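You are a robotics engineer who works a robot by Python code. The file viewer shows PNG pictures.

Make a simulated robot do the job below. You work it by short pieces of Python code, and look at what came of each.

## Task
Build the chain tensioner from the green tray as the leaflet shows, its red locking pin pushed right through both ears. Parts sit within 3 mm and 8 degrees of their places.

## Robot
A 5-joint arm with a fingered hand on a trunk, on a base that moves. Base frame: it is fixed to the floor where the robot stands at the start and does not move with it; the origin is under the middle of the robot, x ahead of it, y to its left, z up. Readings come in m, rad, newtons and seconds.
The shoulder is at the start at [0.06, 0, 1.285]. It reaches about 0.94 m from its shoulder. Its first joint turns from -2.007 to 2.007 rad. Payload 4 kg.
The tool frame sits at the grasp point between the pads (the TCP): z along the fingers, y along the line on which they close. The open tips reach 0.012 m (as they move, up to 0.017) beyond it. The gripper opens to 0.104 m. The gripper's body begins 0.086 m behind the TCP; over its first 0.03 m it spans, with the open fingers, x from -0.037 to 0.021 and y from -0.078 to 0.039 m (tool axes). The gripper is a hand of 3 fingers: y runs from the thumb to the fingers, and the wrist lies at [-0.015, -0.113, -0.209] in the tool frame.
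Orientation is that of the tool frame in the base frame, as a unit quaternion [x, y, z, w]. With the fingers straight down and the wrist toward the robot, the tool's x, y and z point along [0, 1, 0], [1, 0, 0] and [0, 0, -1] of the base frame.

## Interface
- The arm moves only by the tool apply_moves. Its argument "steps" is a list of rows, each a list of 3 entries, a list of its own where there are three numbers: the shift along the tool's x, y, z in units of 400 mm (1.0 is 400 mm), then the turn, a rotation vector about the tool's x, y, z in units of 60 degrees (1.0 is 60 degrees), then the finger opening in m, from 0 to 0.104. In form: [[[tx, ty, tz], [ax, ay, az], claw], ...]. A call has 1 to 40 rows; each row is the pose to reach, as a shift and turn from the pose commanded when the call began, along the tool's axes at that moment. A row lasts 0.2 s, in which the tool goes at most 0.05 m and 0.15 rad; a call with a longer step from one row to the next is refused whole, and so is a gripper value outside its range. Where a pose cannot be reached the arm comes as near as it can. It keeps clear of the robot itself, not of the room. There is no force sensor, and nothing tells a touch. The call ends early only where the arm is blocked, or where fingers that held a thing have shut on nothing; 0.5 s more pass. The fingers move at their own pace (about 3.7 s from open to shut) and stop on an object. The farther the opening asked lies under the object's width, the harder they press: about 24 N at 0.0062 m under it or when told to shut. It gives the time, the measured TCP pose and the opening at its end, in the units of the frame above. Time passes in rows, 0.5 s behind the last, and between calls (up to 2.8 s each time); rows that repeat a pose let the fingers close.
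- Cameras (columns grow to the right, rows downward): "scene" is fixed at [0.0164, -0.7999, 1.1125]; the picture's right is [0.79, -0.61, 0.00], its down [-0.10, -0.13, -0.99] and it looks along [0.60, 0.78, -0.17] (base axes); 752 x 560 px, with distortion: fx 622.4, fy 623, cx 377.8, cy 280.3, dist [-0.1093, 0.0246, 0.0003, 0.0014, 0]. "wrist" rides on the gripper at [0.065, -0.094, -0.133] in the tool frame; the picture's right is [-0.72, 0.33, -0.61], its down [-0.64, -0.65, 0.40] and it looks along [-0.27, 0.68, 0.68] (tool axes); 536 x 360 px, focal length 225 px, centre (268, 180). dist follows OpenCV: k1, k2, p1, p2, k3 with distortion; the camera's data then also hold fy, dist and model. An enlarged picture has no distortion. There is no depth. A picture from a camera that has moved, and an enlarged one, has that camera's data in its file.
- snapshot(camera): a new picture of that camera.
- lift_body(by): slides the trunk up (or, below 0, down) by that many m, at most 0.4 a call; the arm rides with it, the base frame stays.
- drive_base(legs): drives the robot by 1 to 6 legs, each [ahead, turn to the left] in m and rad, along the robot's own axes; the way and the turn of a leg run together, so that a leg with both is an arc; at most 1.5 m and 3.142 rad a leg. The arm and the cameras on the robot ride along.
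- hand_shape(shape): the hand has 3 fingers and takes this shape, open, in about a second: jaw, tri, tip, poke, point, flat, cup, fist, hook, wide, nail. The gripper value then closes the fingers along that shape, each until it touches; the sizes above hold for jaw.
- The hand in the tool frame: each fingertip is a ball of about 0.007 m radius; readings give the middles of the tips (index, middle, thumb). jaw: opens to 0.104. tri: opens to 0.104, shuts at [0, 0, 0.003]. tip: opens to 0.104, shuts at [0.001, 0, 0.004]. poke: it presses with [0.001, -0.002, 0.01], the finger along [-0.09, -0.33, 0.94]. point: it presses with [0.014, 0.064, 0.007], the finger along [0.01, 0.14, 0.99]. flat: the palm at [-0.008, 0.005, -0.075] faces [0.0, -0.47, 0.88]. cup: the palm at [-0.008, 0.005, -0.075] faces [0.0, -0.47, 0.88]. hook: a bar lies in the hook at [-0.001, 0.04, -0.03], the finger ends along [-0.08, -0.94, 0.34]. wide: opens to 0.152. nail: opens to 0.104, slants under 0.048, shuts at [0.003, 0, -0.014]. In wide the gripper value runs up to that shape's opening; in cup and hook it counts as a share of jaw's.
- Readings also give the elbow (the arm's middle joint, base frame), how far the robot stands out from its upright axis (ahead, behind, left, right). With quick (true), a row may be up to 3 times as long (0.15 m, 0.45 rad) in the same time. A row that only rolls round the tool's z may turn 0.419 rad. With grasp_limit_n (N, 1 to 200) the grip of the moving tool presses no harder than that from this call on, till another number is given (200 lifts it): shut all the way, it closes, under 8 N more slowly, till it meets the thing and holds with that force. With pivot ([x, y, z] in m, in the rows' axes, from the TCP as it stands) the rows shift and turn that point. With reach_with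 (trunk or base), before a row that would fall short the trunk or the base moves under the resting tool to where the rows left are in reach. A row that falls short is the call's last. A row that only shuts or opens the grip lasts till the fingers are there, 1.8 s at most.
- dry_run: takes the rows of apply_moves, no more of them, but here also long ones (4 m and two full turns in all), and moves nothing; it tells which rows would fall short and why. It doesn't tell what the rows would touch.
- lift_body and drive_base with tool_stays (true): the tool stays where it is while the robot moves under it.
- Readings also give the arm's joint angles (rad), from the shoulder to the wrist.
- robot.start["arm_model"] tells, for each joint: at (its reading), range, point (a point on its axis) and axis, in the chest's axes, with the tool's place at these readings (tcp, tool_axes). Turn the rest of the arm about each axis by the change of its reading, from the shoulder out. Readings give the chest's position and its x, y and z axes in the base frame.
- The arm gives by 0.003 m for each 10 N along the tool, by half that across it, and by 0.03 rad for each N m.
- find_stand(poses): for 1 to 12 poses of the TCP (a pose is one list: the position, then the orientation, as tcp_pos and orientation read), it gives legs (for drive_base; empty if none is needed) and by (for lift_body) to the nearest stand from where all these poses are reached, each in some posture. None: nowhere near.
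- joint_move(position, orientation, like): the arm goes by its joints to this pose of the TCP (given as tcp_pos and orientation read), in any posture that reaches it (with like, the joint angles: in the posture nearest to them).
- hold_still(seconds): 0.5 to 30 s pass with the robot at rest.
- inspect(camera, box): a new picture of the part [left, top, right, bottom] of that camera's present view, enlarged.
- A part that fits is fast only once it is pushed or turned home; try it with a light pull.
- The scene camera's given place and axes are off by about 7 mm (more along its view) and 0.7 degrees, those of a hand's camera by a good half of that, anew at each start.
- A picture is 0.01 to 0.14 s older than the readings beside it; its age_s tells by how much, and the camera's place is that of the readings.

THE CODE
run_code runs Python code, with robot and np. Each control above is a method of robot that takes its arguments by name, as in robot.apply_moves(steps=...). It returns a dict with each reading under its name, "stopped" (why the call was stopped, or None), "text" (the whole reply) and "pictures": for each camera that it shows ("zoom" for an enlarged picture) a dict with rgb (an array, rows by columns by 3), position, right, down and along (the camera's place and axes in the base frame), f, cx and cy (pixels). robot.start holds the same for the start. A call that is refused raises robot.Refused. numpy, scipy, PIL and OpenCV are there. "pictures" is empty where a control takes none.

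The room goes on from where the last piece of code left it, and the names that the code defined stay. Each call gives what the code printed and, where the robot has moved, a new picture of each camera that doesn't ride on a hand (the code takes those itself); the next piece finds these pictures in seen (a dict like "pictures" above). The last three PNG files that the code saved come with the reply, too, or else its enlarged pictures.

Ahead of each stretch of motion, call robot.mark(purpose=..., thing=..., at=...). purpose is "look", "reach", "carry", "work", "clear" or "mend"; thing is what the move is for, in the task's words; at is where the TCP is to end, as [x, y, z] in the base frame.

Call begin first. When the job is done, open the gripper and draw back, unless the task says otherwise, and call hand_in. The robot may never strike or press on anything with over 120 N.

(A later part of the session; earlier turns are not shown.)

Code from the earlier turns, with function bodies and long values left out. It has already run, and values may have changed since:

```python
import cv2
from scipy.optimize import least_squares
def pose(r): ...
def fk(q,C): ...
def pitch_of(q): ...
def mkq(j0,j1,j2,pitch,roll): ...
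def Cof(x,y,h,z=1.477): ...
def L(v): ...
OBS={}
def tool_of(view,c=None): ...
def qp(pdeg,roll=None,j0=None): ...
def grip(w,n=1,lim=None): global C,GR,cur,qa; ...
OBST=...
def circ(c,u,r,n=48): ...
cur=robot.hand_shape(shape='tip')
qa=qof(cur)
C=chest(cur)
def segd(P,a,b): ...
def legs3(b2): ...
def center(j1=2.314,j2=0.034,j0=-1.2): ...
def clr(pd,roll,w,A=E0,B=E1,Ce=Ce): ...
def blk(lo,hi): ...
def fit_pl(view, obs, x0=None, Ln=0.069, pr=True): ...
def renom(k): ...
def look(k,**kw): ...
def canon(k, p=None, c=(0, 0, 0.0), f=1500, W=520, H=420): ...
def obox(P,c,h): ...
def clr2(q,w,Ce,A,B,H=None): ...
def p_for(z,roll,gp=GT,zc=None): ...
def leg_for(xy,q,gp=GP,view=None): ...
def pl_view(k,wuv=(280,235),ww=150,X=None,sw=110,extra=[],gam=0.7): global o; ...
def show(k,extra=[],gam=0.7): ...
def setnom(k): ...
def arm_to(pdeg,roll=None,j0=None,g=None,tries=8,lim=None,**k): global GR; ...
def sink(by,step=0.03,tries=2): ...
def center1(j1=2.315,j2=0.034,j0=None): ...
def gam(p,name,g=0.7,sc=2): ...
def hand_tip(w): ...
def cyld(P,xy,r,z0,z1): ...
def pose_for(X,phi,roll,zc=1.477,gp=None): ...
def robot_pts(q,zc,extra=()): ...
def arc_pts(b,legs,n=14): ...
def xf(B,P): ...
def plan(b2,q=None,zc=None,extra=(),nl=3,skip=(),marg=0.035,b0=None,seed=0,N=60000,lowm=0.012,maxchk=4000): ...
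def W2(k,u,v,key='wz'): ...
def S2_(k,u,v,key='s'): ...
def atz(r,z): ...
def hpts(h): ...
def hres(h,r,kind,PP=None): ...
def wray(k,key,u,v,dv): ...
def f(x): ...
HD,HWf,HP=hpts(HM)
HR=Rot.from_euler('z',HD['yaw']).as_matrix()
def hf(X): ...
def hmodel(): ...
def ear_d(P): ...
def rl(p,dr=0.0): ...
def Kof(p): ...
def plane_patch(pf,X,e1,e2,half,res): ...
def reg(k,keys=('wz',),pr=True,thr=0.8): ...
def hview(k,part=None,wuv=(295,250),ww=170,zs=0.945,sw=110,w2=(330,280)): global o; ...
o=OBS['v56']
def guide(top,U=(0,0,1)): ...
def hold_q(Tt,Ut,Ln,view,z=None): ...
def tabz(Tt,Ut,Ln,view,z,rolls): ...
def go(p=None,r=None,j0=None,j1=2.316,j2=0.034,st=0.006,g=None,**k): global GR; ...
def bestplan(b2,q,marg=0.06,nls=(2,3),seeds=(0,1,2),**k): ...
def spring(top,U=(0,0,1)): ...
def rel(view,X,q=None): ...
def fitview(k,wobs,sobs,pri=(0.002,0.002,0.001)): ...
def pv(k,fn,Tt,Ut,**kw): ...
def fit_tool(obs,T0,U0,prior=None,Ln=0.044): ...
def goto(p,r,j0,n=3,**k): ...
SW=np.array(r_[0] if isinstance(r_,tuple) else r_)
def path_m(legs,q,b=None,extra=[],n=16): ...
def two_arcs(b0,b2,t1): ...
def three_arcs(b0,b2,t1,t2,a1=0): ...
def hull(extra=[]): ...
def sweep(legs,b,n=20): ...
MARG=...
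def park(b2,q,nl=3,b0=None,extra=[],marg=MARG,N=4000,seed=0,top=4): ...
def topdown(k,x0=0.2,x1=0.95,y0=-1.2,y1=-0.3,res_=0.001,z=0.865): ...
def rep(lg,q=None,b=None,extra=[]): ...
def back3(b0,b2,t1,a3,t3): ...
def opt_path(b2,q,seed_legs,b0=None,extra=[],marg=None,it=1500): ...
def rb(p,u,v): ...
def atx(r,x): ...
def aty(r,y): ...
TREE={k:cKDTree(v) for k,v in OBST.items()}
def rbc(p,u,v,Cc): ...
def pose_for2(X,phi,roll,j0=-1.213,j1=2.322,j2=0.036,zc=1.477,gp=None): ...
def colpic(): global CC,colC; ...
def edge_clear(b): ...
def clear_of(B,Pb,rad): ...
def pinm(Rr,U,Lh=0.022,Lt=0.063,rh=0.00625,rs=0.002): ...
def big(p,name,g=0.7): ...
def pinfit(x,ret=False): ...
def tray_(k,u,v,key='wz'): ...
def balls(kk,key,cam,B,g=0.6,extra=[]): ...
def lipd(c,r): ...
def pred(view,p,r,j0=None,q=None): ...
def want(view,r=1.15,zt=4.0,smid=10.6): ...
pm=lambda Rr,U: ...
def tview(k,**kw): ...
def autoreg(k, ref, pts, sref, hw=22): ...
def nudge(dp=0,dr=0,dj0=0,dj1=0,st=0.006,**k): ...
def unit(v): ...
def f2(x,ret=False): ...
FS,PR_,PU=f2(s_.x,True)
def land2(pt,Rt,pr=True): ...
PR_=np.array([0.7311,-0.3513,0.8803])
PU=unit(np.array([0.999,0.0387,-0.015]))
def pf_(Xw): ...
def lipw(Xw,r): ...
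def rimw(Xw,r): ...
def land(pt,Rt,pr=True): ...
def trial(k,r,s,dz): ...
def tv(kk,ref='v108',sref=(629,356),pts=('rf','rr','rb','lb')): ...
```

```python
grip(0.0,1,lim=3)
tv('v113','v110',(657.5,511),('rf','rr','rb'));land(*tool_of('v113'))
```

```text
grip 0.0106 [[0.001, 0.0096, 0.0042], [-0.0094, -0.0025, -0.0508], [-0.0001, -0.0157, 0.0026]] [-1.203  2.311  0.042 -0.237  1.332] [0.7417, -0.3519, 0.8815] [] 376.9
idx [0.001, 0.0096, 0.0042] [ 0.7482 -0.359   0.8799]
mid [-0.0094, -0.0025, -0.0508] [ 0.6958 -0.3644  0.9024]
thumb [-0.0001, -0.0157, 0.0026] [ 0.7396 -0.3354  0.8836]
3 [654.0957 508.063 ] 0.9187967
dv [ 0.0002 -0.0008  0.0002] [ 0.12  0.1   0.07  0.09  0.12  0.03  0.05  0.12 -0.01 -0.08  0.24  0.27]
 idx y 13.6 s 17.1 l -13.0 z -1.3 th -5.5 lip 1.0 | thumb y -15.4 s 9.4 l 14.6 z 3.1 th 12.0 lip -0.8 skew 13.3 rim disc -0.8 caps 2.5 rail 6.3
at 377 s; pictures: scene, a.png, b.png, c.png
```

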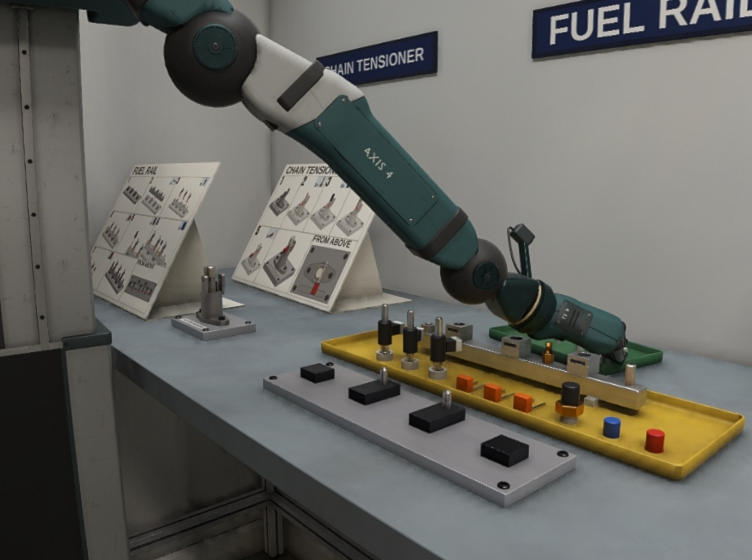

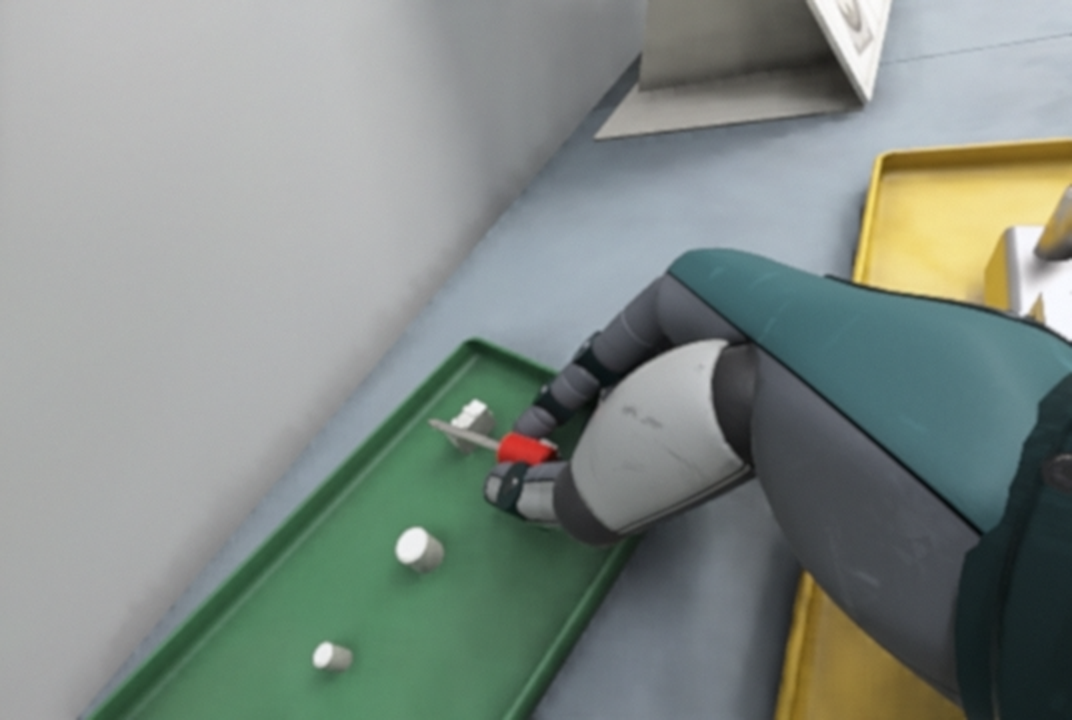

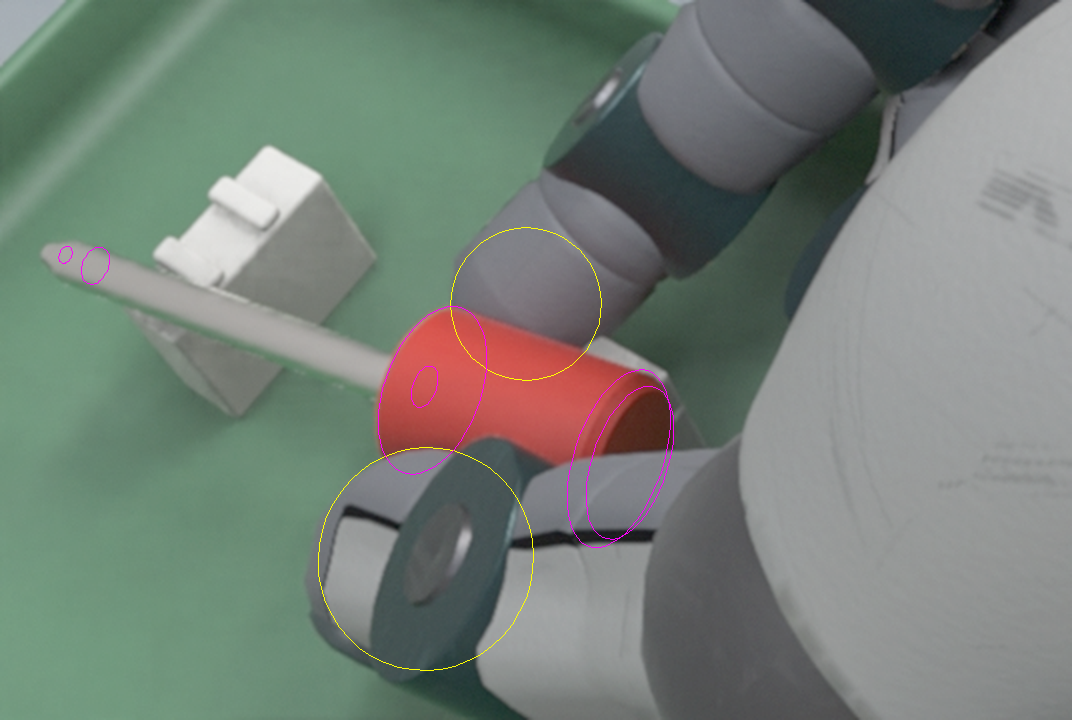

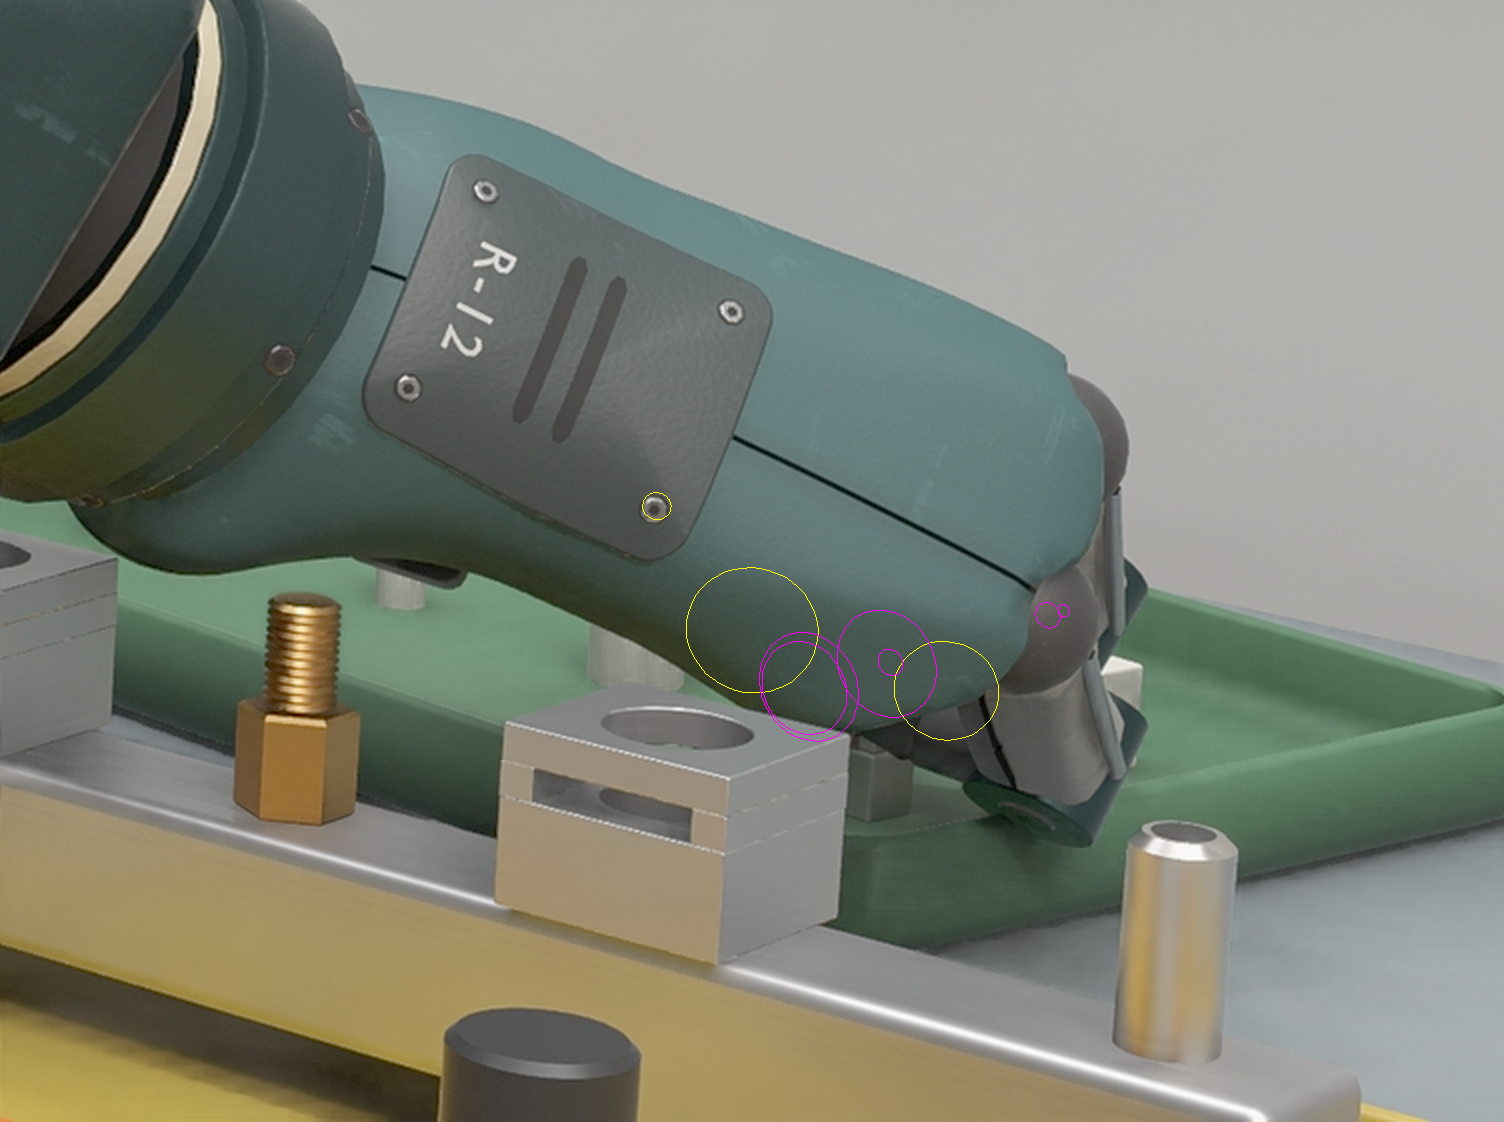

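```python
robot.mark(purpose='carry',thing='red locking pin',at=L(HWf(-0.075,-0.0093,0.9422)))
go(29.0,1.332,j1=2.315,j2=0.035,st=0.005)
tview('v114')
```

```text
[-1.203  2.306  0.052 -0.284  1.328] pitch 28.8 [0.7466, -0.3549, 0.8896] 0.0107 []
idx [0.001, 0.0096, 0.0042] [ 0.7523 -0.3613  0.8883]
mid [-0.009, -0.0033, -0.0523] [ 0.6979 -0.366   0.9103]
thumb [0.0001, -0.0159, 0.003] [ 0.744  -0.3374  0.8913]
at 379 s; pictures: scene, a.png, b.png, c.png
```

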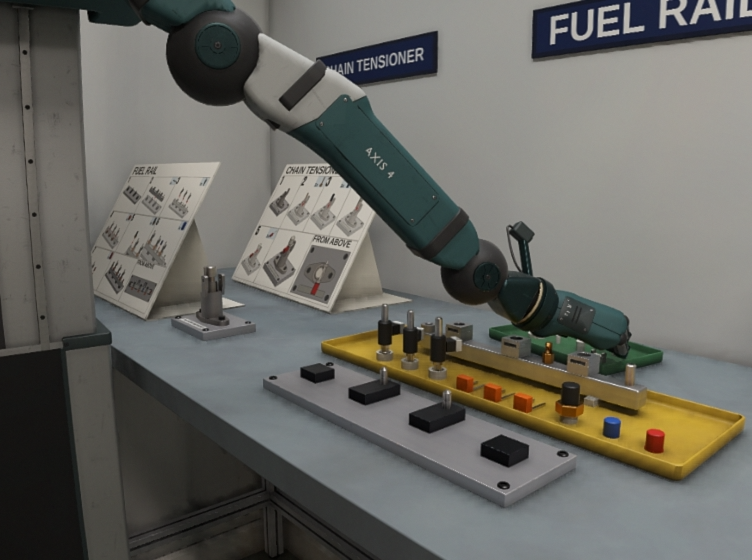

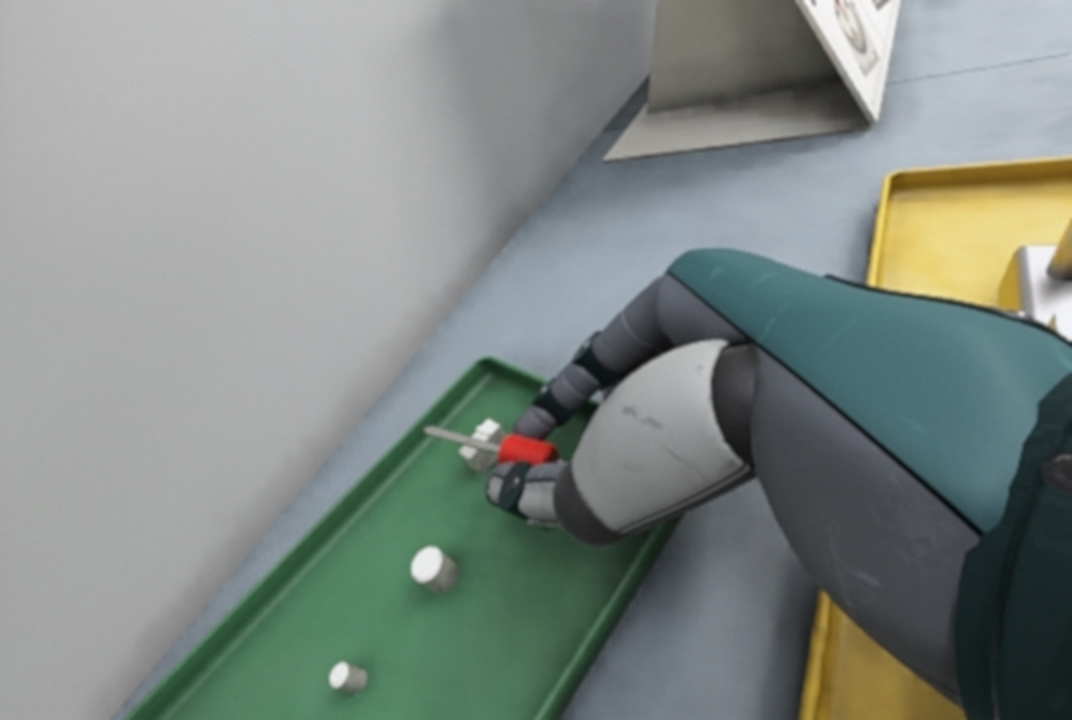

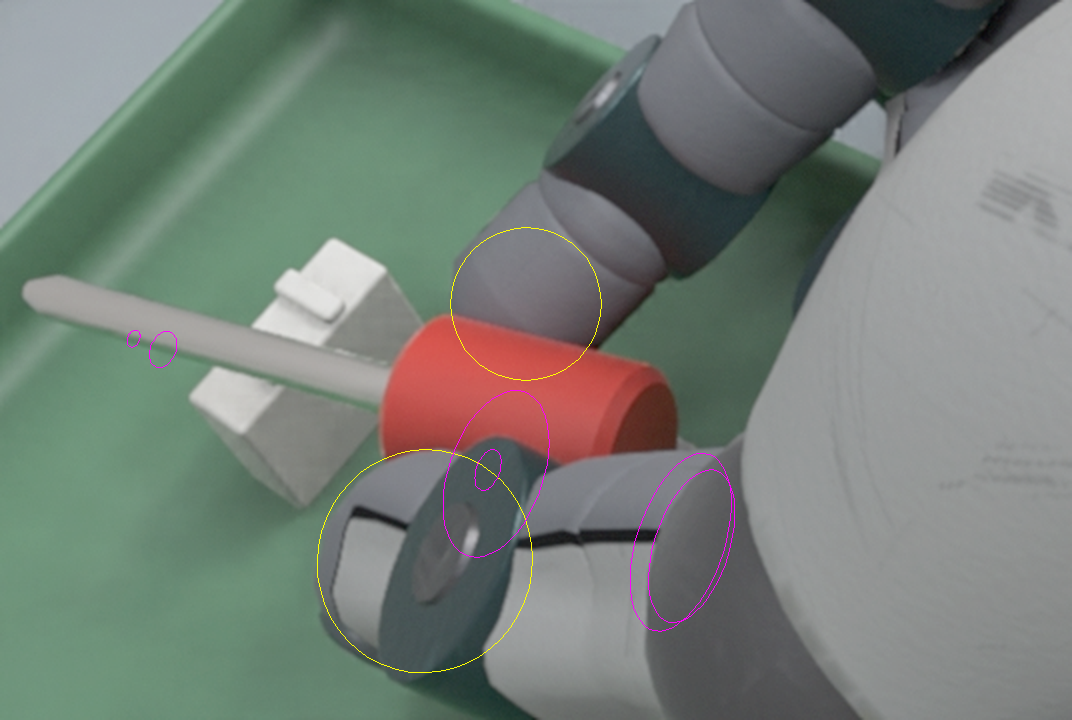

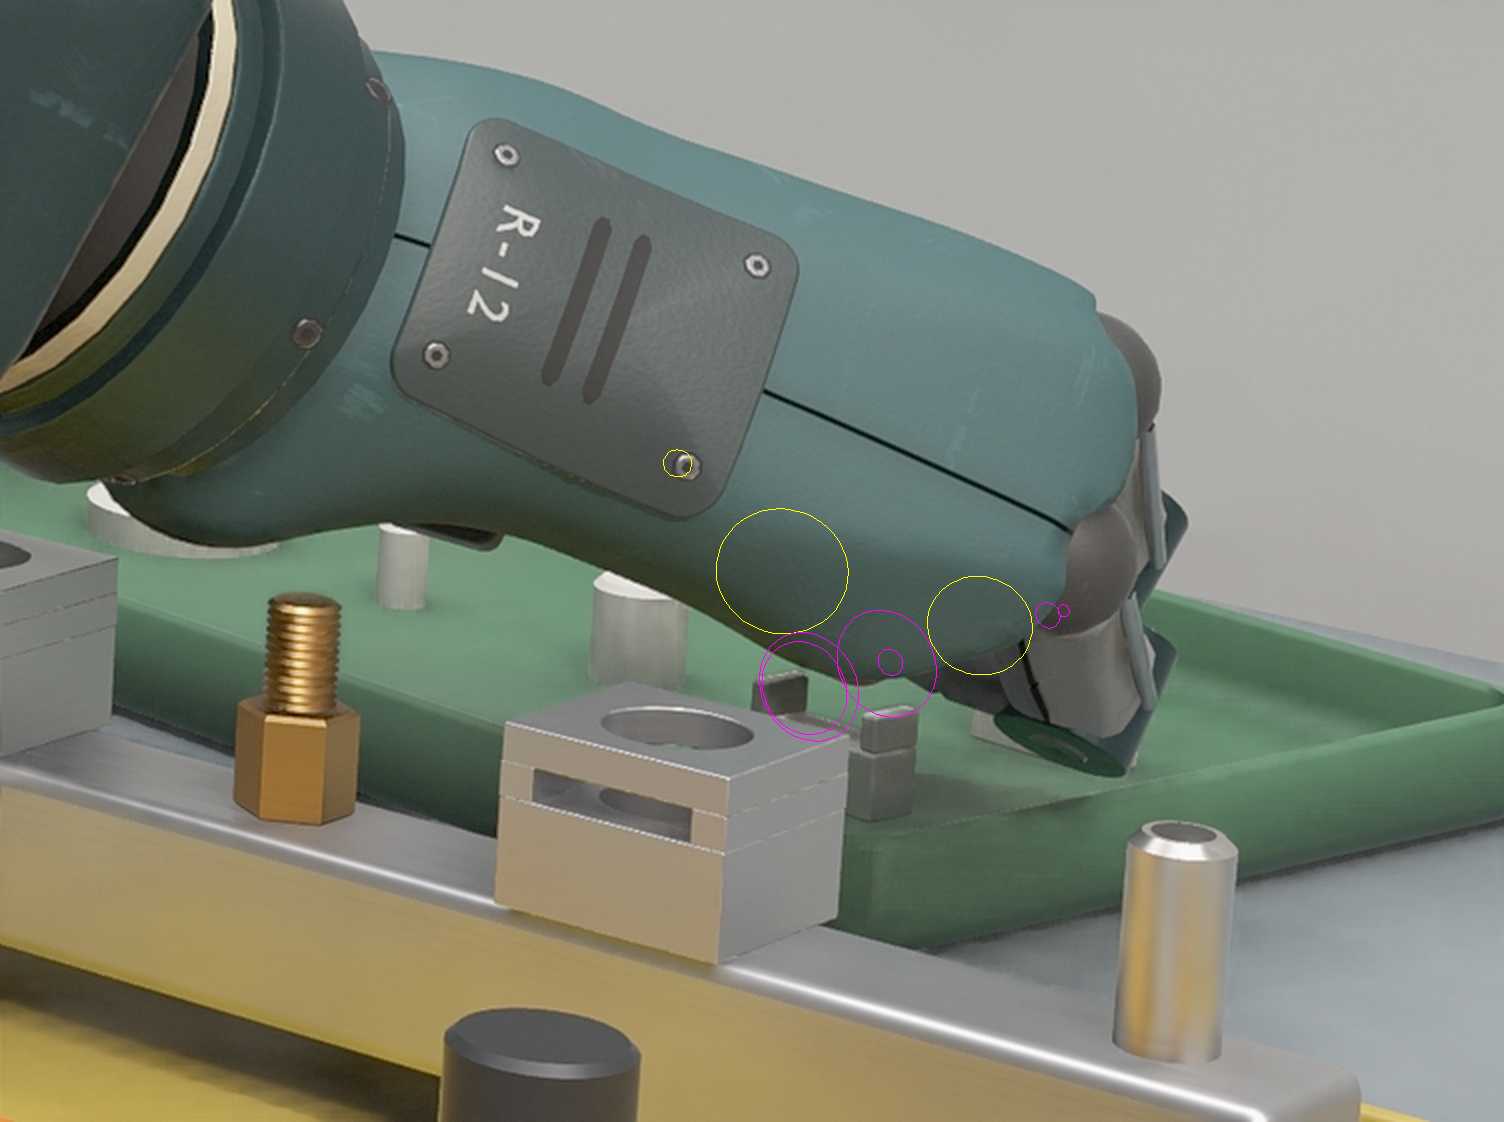

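```python
arm_to(12,1.25,-1.198)
def hv(kk,sw=125,X_=None):
    pt,Rt=pose(cur)
    pl_view(kk,wuv=(250,225),ww=100,X=pt+Rt@[0.01,0,0.018] if X_ is None else X_,sw=sw);big(o['wz'],'b.png',0.6);big(o['s'],'c.png',0.6)
hv('v115')
def red_stats(kk,key='wz'):
    p=OBS[kk][key];a=p['rgb'].astype(float);m=(a[...,0]>1.8*a[...,1])&(a[...,0]>1.8*a[...,2])&(a[...,0]>25)
    n,lab,st,_=cv2.connectedComponentsWithStats(m.astype('u1'));m=lab==1+st[1:,4].argmax();v,u=np.nonzero(m);x=(u-p['cx'])/p['f'];y=(v-p['cy'])/p['f']
    pts=[tray_(kk,2*u[i]+.5,2*v[i]+.5,key) for i in (x.argmin(),x.argmax(),y.argmin())];print(kk,[aty(r,0).round(4) for r in pts],m.sum()/p['f']**2*0.17**2*1e6)
red_stats('v114');red_stats('v115')
```

```text
rows 25 ok dj -0.002..0.005 bad 0 want -0.0012 use 0.0010 d -0.00056
[-1.197  2.306  0.056 -0.583  1.253] pitch 11.9 [0.7644, -0.3647, 0.9524] 0.009 []
idx [0.001, 0.0096, 0.0042] [ 0.7709 -0.3724  0.9531]
mid [-0.0095, -0.0029, -0.0528] [ 0.7123 -0.3761  0.9617]
thumb [0.0001, -0.0159, 0.003] [ 0.7621 -0.3487  0.9496]
v114 [array([0.0033, 0.    , 0.014 ]), array([-0.0076,  0.    , -0.0113]), array([ 0.0086,  0.    , -0.0029])] 192.71323037166707
v115 [array([0.0039, 0.    , 0.0134]), array([-0.0044,  0.    , -0.013 ]), array([ 0.0085,  0.    , -0.0031])] 170.36019014977305
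at 384 s; pictures: scene, a.png, b.png, c.png
```

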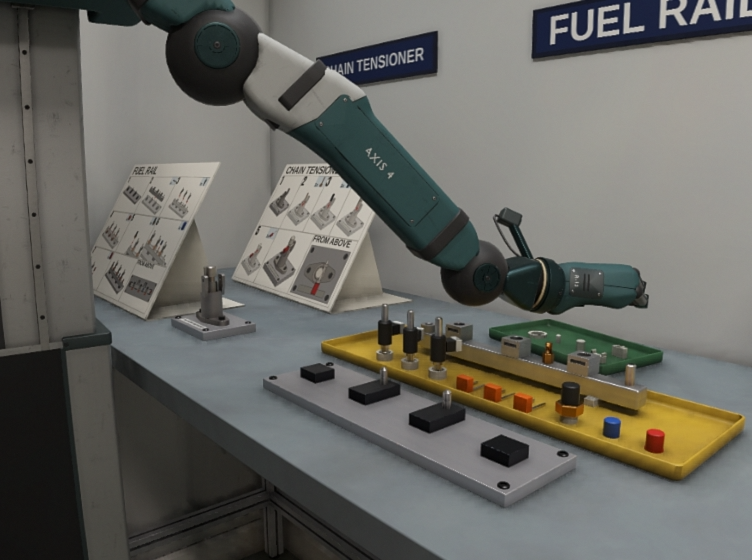

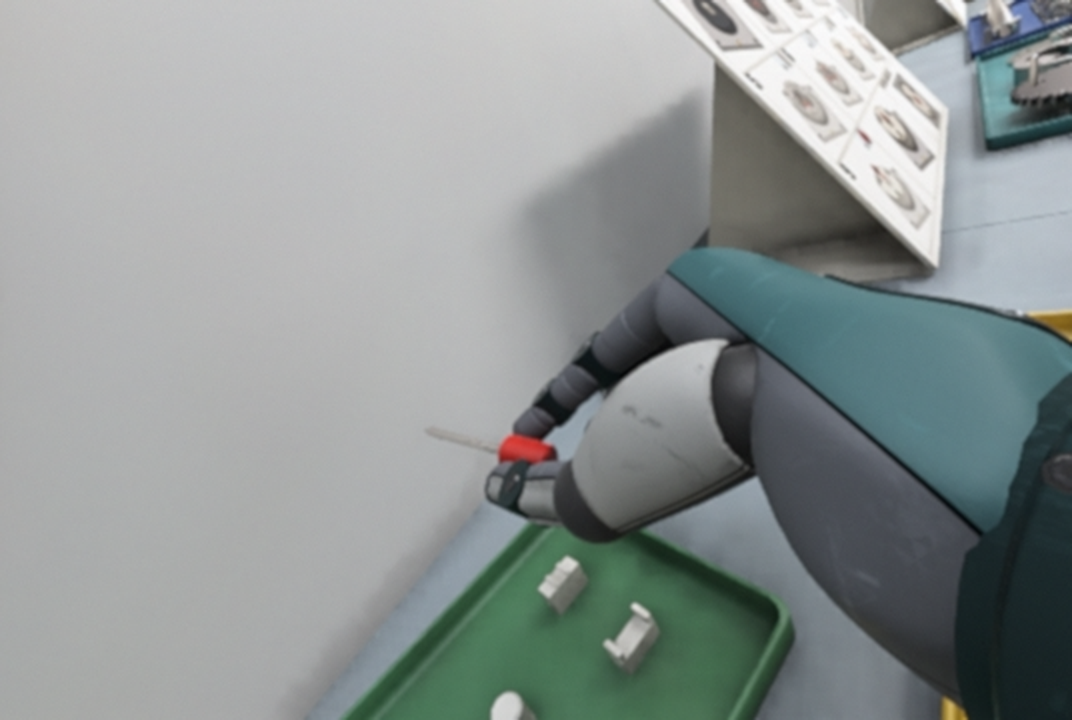

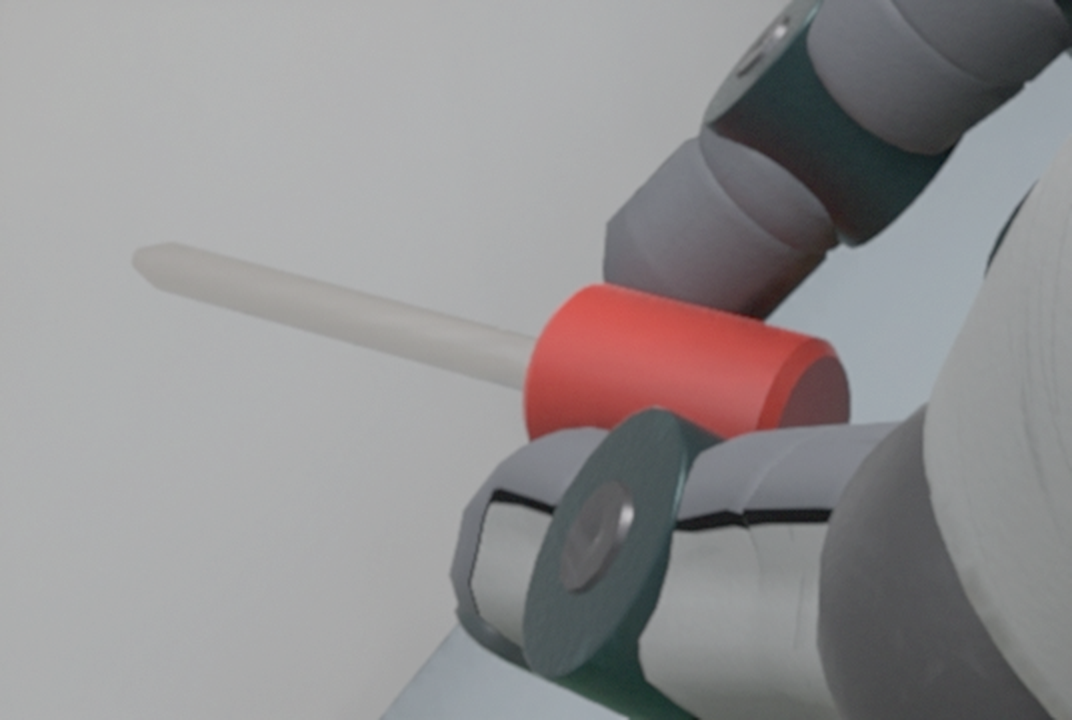

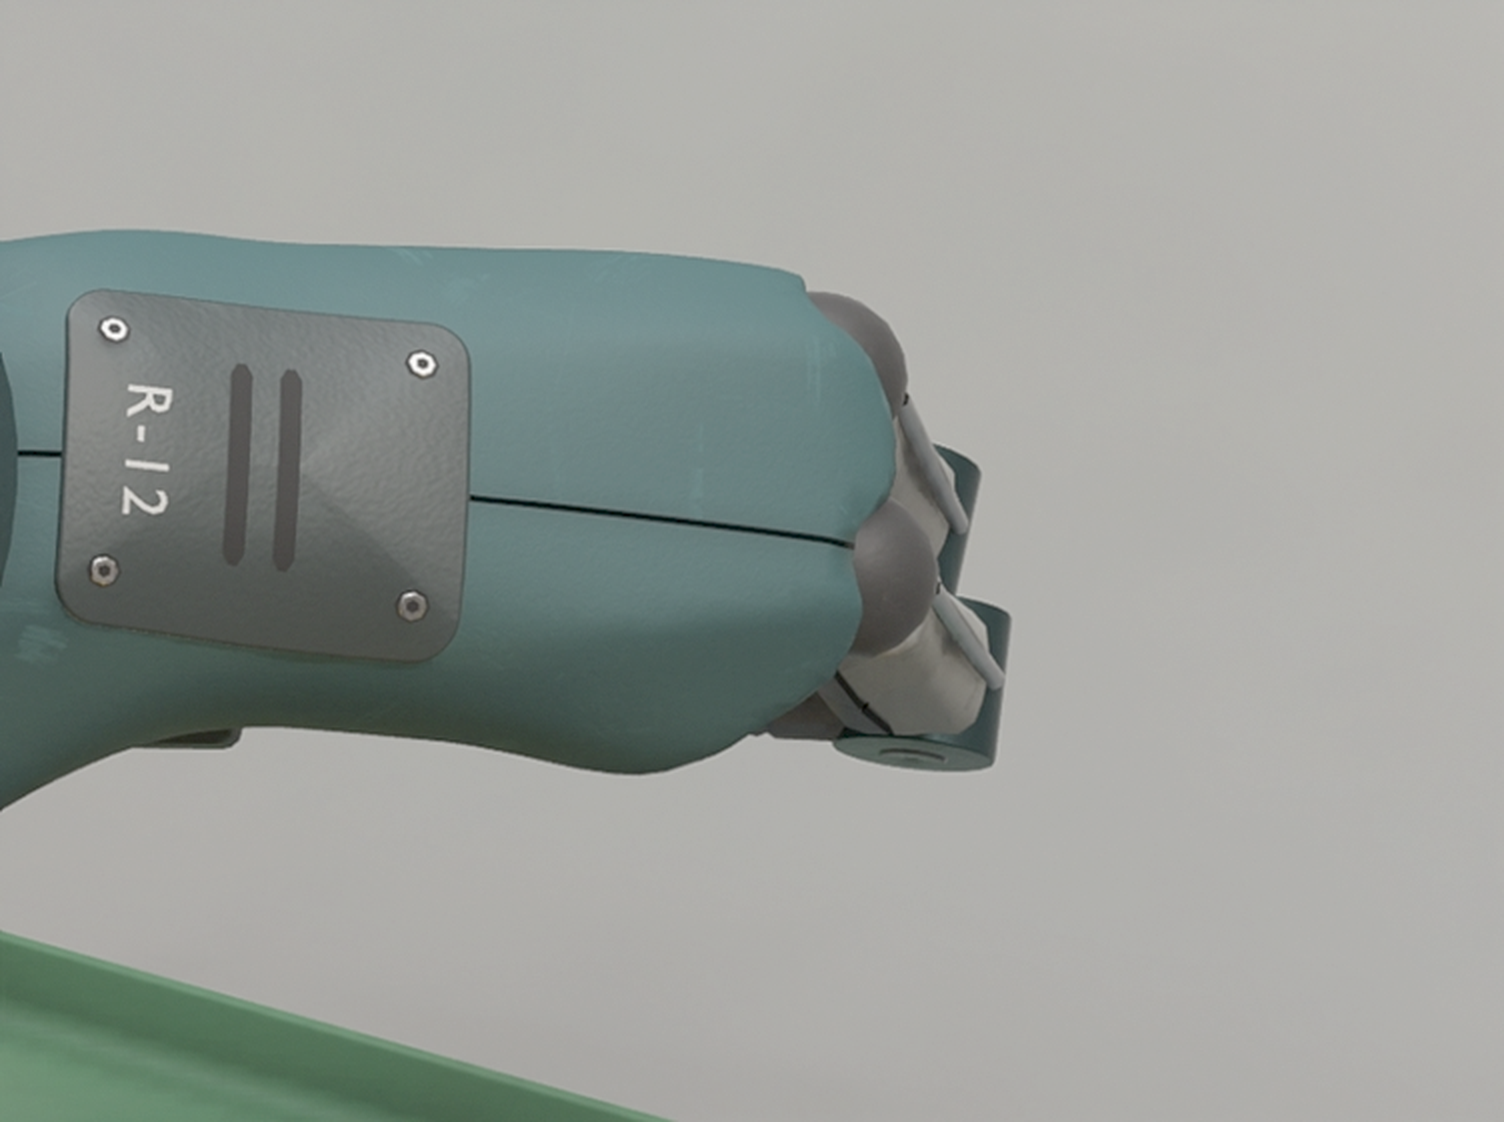

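```python
LT,LH=0.0628,0.0202
def pin_fit(obs,O0=None,U0=None,pri=(0.001,0.001,0.001,0.1,0.1),pr=True):
    # obs: (view,key,u,v,kind,s,rad)
    O0=POt if O0 is None else O0;U0=PUt if U0 is None else U0;rays=[]
    for kk,key,u,v,kind,s,rad in obs:
        pt,Rt=tool_of(kk);oo,d=(S2_ if key[0]=='s' else W2)(kk,u,v,key);rays.append((Rt.T@(oo-pt),unit(Rt.T@d)))
    e1=unit(np.cross([0,1,0],U0));e2=np.cross(U0,e1)
    def un(x):U=unit(U0+x[3]*e1+x[4]*e2);return O0+U0*0.013+x[:3]-U*0.013,U
    def f(x):
        O,U=un(x);r=[]
        for (oo,d),(kk,key,u,v,kind,s,rad) in zip(rays,obs):
            if kind=='c':r+=list(np.cross(O+U*s-oo,d))
            elif kind=='s':n=np.cross(d,U);r.append(abs((O-oo)@n)/np.linalg.norm(n)-rad)
            else:r.append(np.linalg.norm(np.cross(circ(O+U*s,U,rad,1440)-oo,d),axis=1).min())
        return np.r_[np.array(r)/0.0001,x/np.array(pri)]
    s=least_squares(f,np.zeros(5),x_scale=[.001]*3+[.02]*2);O,U=un(s.x)
    if pr:print('res',(s.fun[:-5]*0.1).round(2));print('rear',O,'pinch',O+U*0.013,'tip',O+U*LT,'U',U,'beta %.1f skew %.1f'%(np.degrees(np.arctan2(U[0],U[2])),np.degrees(np.arcsin(U[1]))))
    return O,U
pt,Rt=tool_of('v113');POt=Rt.T@(PR_-pt);PUt=Rt.T@PU;print(POt+PUt*0.013,PUt)
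def wobs(kk,tip,shaft,front,rear,side,key='wz'):
    return [(kk,key,*tip,'c',LT,0)]+[(kk,key,*p,'s',0,0.0019) for p in shaft]+[(kk,key,*p,'r',LH-0.001,0.0069) for p in front]+[(kk,key,*p,'r',0,0.006) for p in rear]+[(kk,key,*p,'s',0,0.0069) for p in side]
pin_fit(wobs('v114',(28,291),[(100,285),(100,330),(350,354),(350,401)],[(445,315),(381,420)],[(678,422),(657,379),(615,450)],[(560,342)]))
POt,PUt=pin_fit(wobs('v115',(138,260),[(200,247),(200,300),(500,329),(500,383)],[(595,285),(525,400)],[(850,400),(828,356),(783,428)],[(730,314)]))
def ins_pose(O,U,zc=1.477,x=-0.025,j0=-1.205,dz=0):
    def f(v):p,R=fk(mkq(j0,2.314,0.038,*v),Cof(0,0,0,zc));return [(p+R@(O+U*LT))[2]-0.9422-dz,(R@U)[2]]
    v=least_squares(f,[0.3,-2.7]).x;q=mkq(j0,2.314,0.038,*v);p,R=fk(q,Cof(0,0,0,zc));u=R@U;h=0.0666-np.arctan2(u[1],u[0])
    p,R=fk(q,Cof(0,0,h,zc));b=np.r_[(HWf(x,-0.0093,0.9422)-p-R@(O+U*LT))[:2],h];return q,b
for zc in (1.477,1.46,1.44,1.42):
    q,b=ins_pose(POt,PUt,zc);p,R=fk(q,Cof(*b,zc));print(zc,'pitch %.1f roll %.3f'%(np.degrees(pitch_of(q)),q[4]),b,'arm az %.1f'%np.degrees(b[2]-q[0]),'y',R[:,1]@HR,'cam',hf(p+R@[0.065,-0.094,-0.133]))
```

```text
[-0.0012 -0.0001  0.0035] [0.5429 0.2292 0.8079]
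res [ 0.13 -0.1   0.09  0.08 -0.14 -0.09 -0.07  0.01  0.24  0.13  0.03  0.3  -0.  ]
rear [-0.009  -0.0021 -0.0071] pinch [-0.0016 -0.0004  0.0034] tip [0.0271 0.0061 0.0436] U [0.5754 0.1311 0.8073] beta 35.5 skew 7.5
res [ 0.13 -0.12  0.1   0.2   0.03  0.01 -0.01  0.01  0.22  0.23  0.07  0.32  0.15]
rear [-0.0091 -0.002  -0.0068] pinch [-0.0016 -0.0003  0.0037] tip [0.0268 0.0062 0.0441] U [0.5715 0.1316 0.81  ] beta 35.2 skew 7.6
1.477 pitch 21.5 roll -2.981 [-0.2827 -0.3461 -0.4628] arm az 42.5 y [ 0.1316  0.2692 -0.9541] cam [-0.1598 -0.1601  0.9861]
1.46 pitch 16.9 roll -2.878 [-0.2715 -0.3661 -0.429 ] arm az 44.5 y [ 0.1316  0.3872 -0.9125] cam [-0.1598 -0.1645  0.9667]
1.44 pitch 11.4 roll -2.767 [-0.2621 -0.3812 -0.4018] arm az 46.0 y [ 0.1316  0.5136 -0.8479] cam [-0.1598 -0.1664  0.9443]
1.42 pitch 6.0 roll -2.663 [-0.2567 -0.3886 -0.3859] arm az 46.9 y [ 0.1316  0.6275 -0.7674] cam [-0.1598 -0.1651  0.9223]
at 384 s; pictures: none, as the robot has not moved
```

```python
qi,bi=ins_pose(POt,PUt,1.447,x=-0.06)
PINX=[np.r_[POt+PUt*s,0.003] for s in (0.03,0.045,0.0628)]
qt=mkq(-1.197,2.314,0.04,np.radians(-4),1.25)
M=dict(MARG,right=0.03,edge=0.025,cam=0.07,leafCP=0.06,inj=0.016,wall=0.055,housing=0.03)
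print(bi)
for sd in ([[-0.3,0.5],[0,-1],[0.5,1.0]],[[0.4,-0.5],[0.0,1.0],[-0.3,0.6]],[[0.45,0.0],[-0.1,0.8],[-0.3,0.3]],[[-0.25,0.4],[0.5,0.2],[-0.3,0.5]],[[0.6,0.2],[-0.6,0.9]]):
    opt_path(bi,qt,sd,extra=PINX,it=700)
```

```text
[-0.2999 -0.3792 -0.4099]
cost 5.21 [[-0.1166, -0.0543], [0.7945, -0.7368], [-0.3107, 1.9813]] {'leafFR': 0.152, 'leafCT': 0.277, 'inj': 0.022, 'rail': 0.056, 'housing': 0.088, 'wall': 0.085, 'cam': 0.072, 'right': 0.01, 'lwall': 0.36, 'leafCP': 0.064, 'edge': 0.006, 'basewall': 0.282} base box [-0.3  -0.64 -2.39] [ 0.08  0.06 -0.41]
cost 5.45 [[0.4956, -0.7477], [0.0581, 1.199], [-0.2553, 0.7388]] {'leafFR': 0.145, 'leafCT': 0.256, 'inj': 0.036, 'rail': 0.056, 'housing': 0.084, 'wall': 0.085, 'cam': 0.075, 'right': 0.004, 'lwall': 0.36, 'leafCP': 0.031, 'edge': 0.024, 'basewall': 0.413} base box [-0.3  -0.55 -2.35] [ 0.08 -0.06 -0.41]
cost 5.16 [[0.2352, -0.3273], [0.3248, 1.663], [-0.4923, -0.1456]] {'leafFR': 0.098, 'leafCT': 0.056, 'inj': 0.024, 'rail': 0.05, 'housing': 0.043, 'wall': 0.065, 'cam': 0.288, 'right': 0.038, 'lwall': 0.36, 'leafCP': 0.003, 'edge': 0.024, 'basewall': 0.413} base box [-0.3  -0.54 -1.93] [ 0.16 -0.06 -0.26]
cost 5.28 [[0.4904, -0.7593], [0.1728, 0.248], [-0.2984, 1.7014]] {'leafFR': 0.149, 'leafCT': 0.277, 'inj': 0.036, 'rail': 0.056, 'housing': 0.09, 'wall': 0.085, 'cam': 0.069, 'right': 0.008, 'lwall': 0.36, 'leafCP': 0.032, 'edge': 0.023, 'basewall': 0.413} base box [-0.3  -0.63 -2.36] [ 0.08 -0.06 -0.41]
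cost 9.48 [[0.886, 0.1644], [-0.7341, 1.0257]] {'leafFR': 0.139, 'leafCT': 0.228, 'inj': 0.036, 'rail': 0.056, 'housing': 0.077, 'wall': 0.075, 'cam': 0.36, 'right': -0.002, 'lwall': 0.36, 'leafCP': -0.019, 'edge': 0.028, 'basewall': 0.413} base box [-0.3  -0.94 -1.6 ] [ 0.12 -0.06 -0.41]
at 384 s; pictures: none, as the robot has not moved
```

```python
for pdeg in (-30,-45):
    qt=mkq(-1.197,2.314,0.04,np.radians(pdeg),-2.8);print(pdeg)
    for sd in ([[0.45,-0.3],[0.0,1.2],[-0.35,0.3]],[[0.3,-0.3],[0.2,1.4],[-0.4,0.0]],[[0.6,0.2],[-0.6,0.9]]):
        opt_path(bi,qt,sd,extra=PINX,it=700)
```

```text
-30
cost 2.25 [[0.215, -0.2786], [0.3672, 1.6042], [-0.5282, -0.1355]] {'leafFR': 0.194, 'leafCT': 0.117, 'inj': 0.023, 'rail': 0.046, 'housing': 0.104, 'wall': 0.098, 'cam': 0.297, 'right': 0.038, 'lwall': 0.36, 'leafCP': 0.052, 'edge': 0.025, 'basewall': 0.413} base box [-0.3  -0.56 -1.88] [ 0.2  -0.06 -0.27]
cost 2.41 [[0.3081, -0.4011], [0.2597, 1.4065], [-0.4248, 0.1847]] {'leafFR': 0.217, 'leafCT': 0.256, 'inj': 0.034, 'rail': 0.064, 'housing': 0.129, 'wall': 0.148, 'cam': 0.204, 'right': 0.038, 'lwall': 0.36, 'leafCP': 0.056, 'edge': 0.025, 'basewall': 0.413} base box [-0.3  -0.58 -2.  ] [ 0.08 -0.06 -0.41]
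cost 5.14 [[0.8681, -0.1296], [-0.6626, 1.3197]] {'leafFR': 0.223, 'leafCT': 0.321, 'inj': 0.036, 'rail': 0.068, 'housing': 0.145, 'wall': 0.176, 'cam': 0.36, 'right': -0.002, 'lwall': 0.36, 'leafCP': 0.06, 'edge': 0.028, 'basewall': 0.413} base box [-0.3  -0.92 -1.73] [ 0.08 -0.06 -0.41]
-45
cost 1.76 [[0.3673, 0.3786], [0.1056, 1.2851], [-0.5305, -0.4736]] {'leafFR': 0.065, 'leafCT': 0.091, 'inj': 0.036, 'rail': 0.048, 'housing': 0.068, 'wall': 0.074, 'cam': 0.36, 'right': 0.062, 'lwall': 0.36, 'leafCP': 0.06, 'edge': 0.025, 'basewall': 0.413} base box [-0.3  -0.47 -1.6 ] [ 0.22 -0.06  0.06]
cost 1.76 [[0.3637, 0.3819], [0.101, 1.3072], [-0.5268, -0.499]] {'leafFR': 0.05, 'leafCT': 0.09, 'inj': 0.036, 'rail': 0.048, 'housing': 0.055, 'wall': 0.074, 'cam': 0.36, 'right': 0.066, 'lwall': 0.36, 'leafCP': 0.064, 'edge': 0.025, 'basewall': 0.413} base box [-0.3  -0.47 -1.6 ] [ 0.21 -0.06  0.09]
cost 5.00 [[0.8737, -0.0568], [-0.6816, 1.2468]] {'leafFR': 0.265, 'leafCT': 0.36, 'inj': 0.036, 'rail': 0.068, 'housing': 0.186, 'wall': 0.205, 'cam': 0.36, 'right': -0.002, 'lwall': 0.36, 'leafCP': 0.077, 'edge': 0.028, 'basewall': 0.413} base box [-0.3  -0.93 -1.66] [ 0.08 -0.06 -0.41]
at 384 s; pictures: none, as the robot has not moved
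```

```python
def arm_clear(p,r,extra=[]):
    q2=qp(p,r);H=hull(list(extra)+[[0.07,-0.12,-0.165,0.012]]);m={kk:9 for kk in OBST}
    for t in np.linspace(0,1,25):
        pp,R=fk(qa+(q2-qa)*t,C);P=pp+H[:,:3]@R.T
        for kk in OBST:m[kk]=min(m[kk],(TREE[kk].query(P)[0]-H[:,3]).min())
    print({kk:round(float(v),3) for kk,v in m.items() if v<0.15});return min(m.values())
if arm_clear(-38,-0.6,PINX)>0.02:
    ok=arm_to(-38,-0.6,-1.197,st=0.022,sr=0.047,tries=3)
    hv('v116');red_stats('v116');print(ok)
```

```text
{'inj': 0.034, 'rail': 0.035, 'wall': 0.081, 'right': 0.131}
  rows 40 ok dj -0.003..0.003 bad 2 want -0.0032 use -0.0002 d -0.00060
[-1.196  2.302  0.059 -1.456 -0.597] pitch -38.1 [0.7258, -0.398, 1.1115] 0.009 []
idx [0.001, 0.0096, 0.0042] [ 0.732  -0.397   1.1206]
mid [-0.0095, -0.0029, -0.0528] [ 0.6808 -0.3698  1.1083]
thumb [0.0001, -0.0159, 0.003] [ 0.7245 -0.4066  1.0981]
v116 [array([0.0039, 0.    , 0.013 ]), array([-0.0021,  0.    , -0.0124]), array([ 0.0087,  0.    , -0.0013])] 149.91617107010293
True
at 393 s; pictures: scene, a.png, b.png, c.png
```

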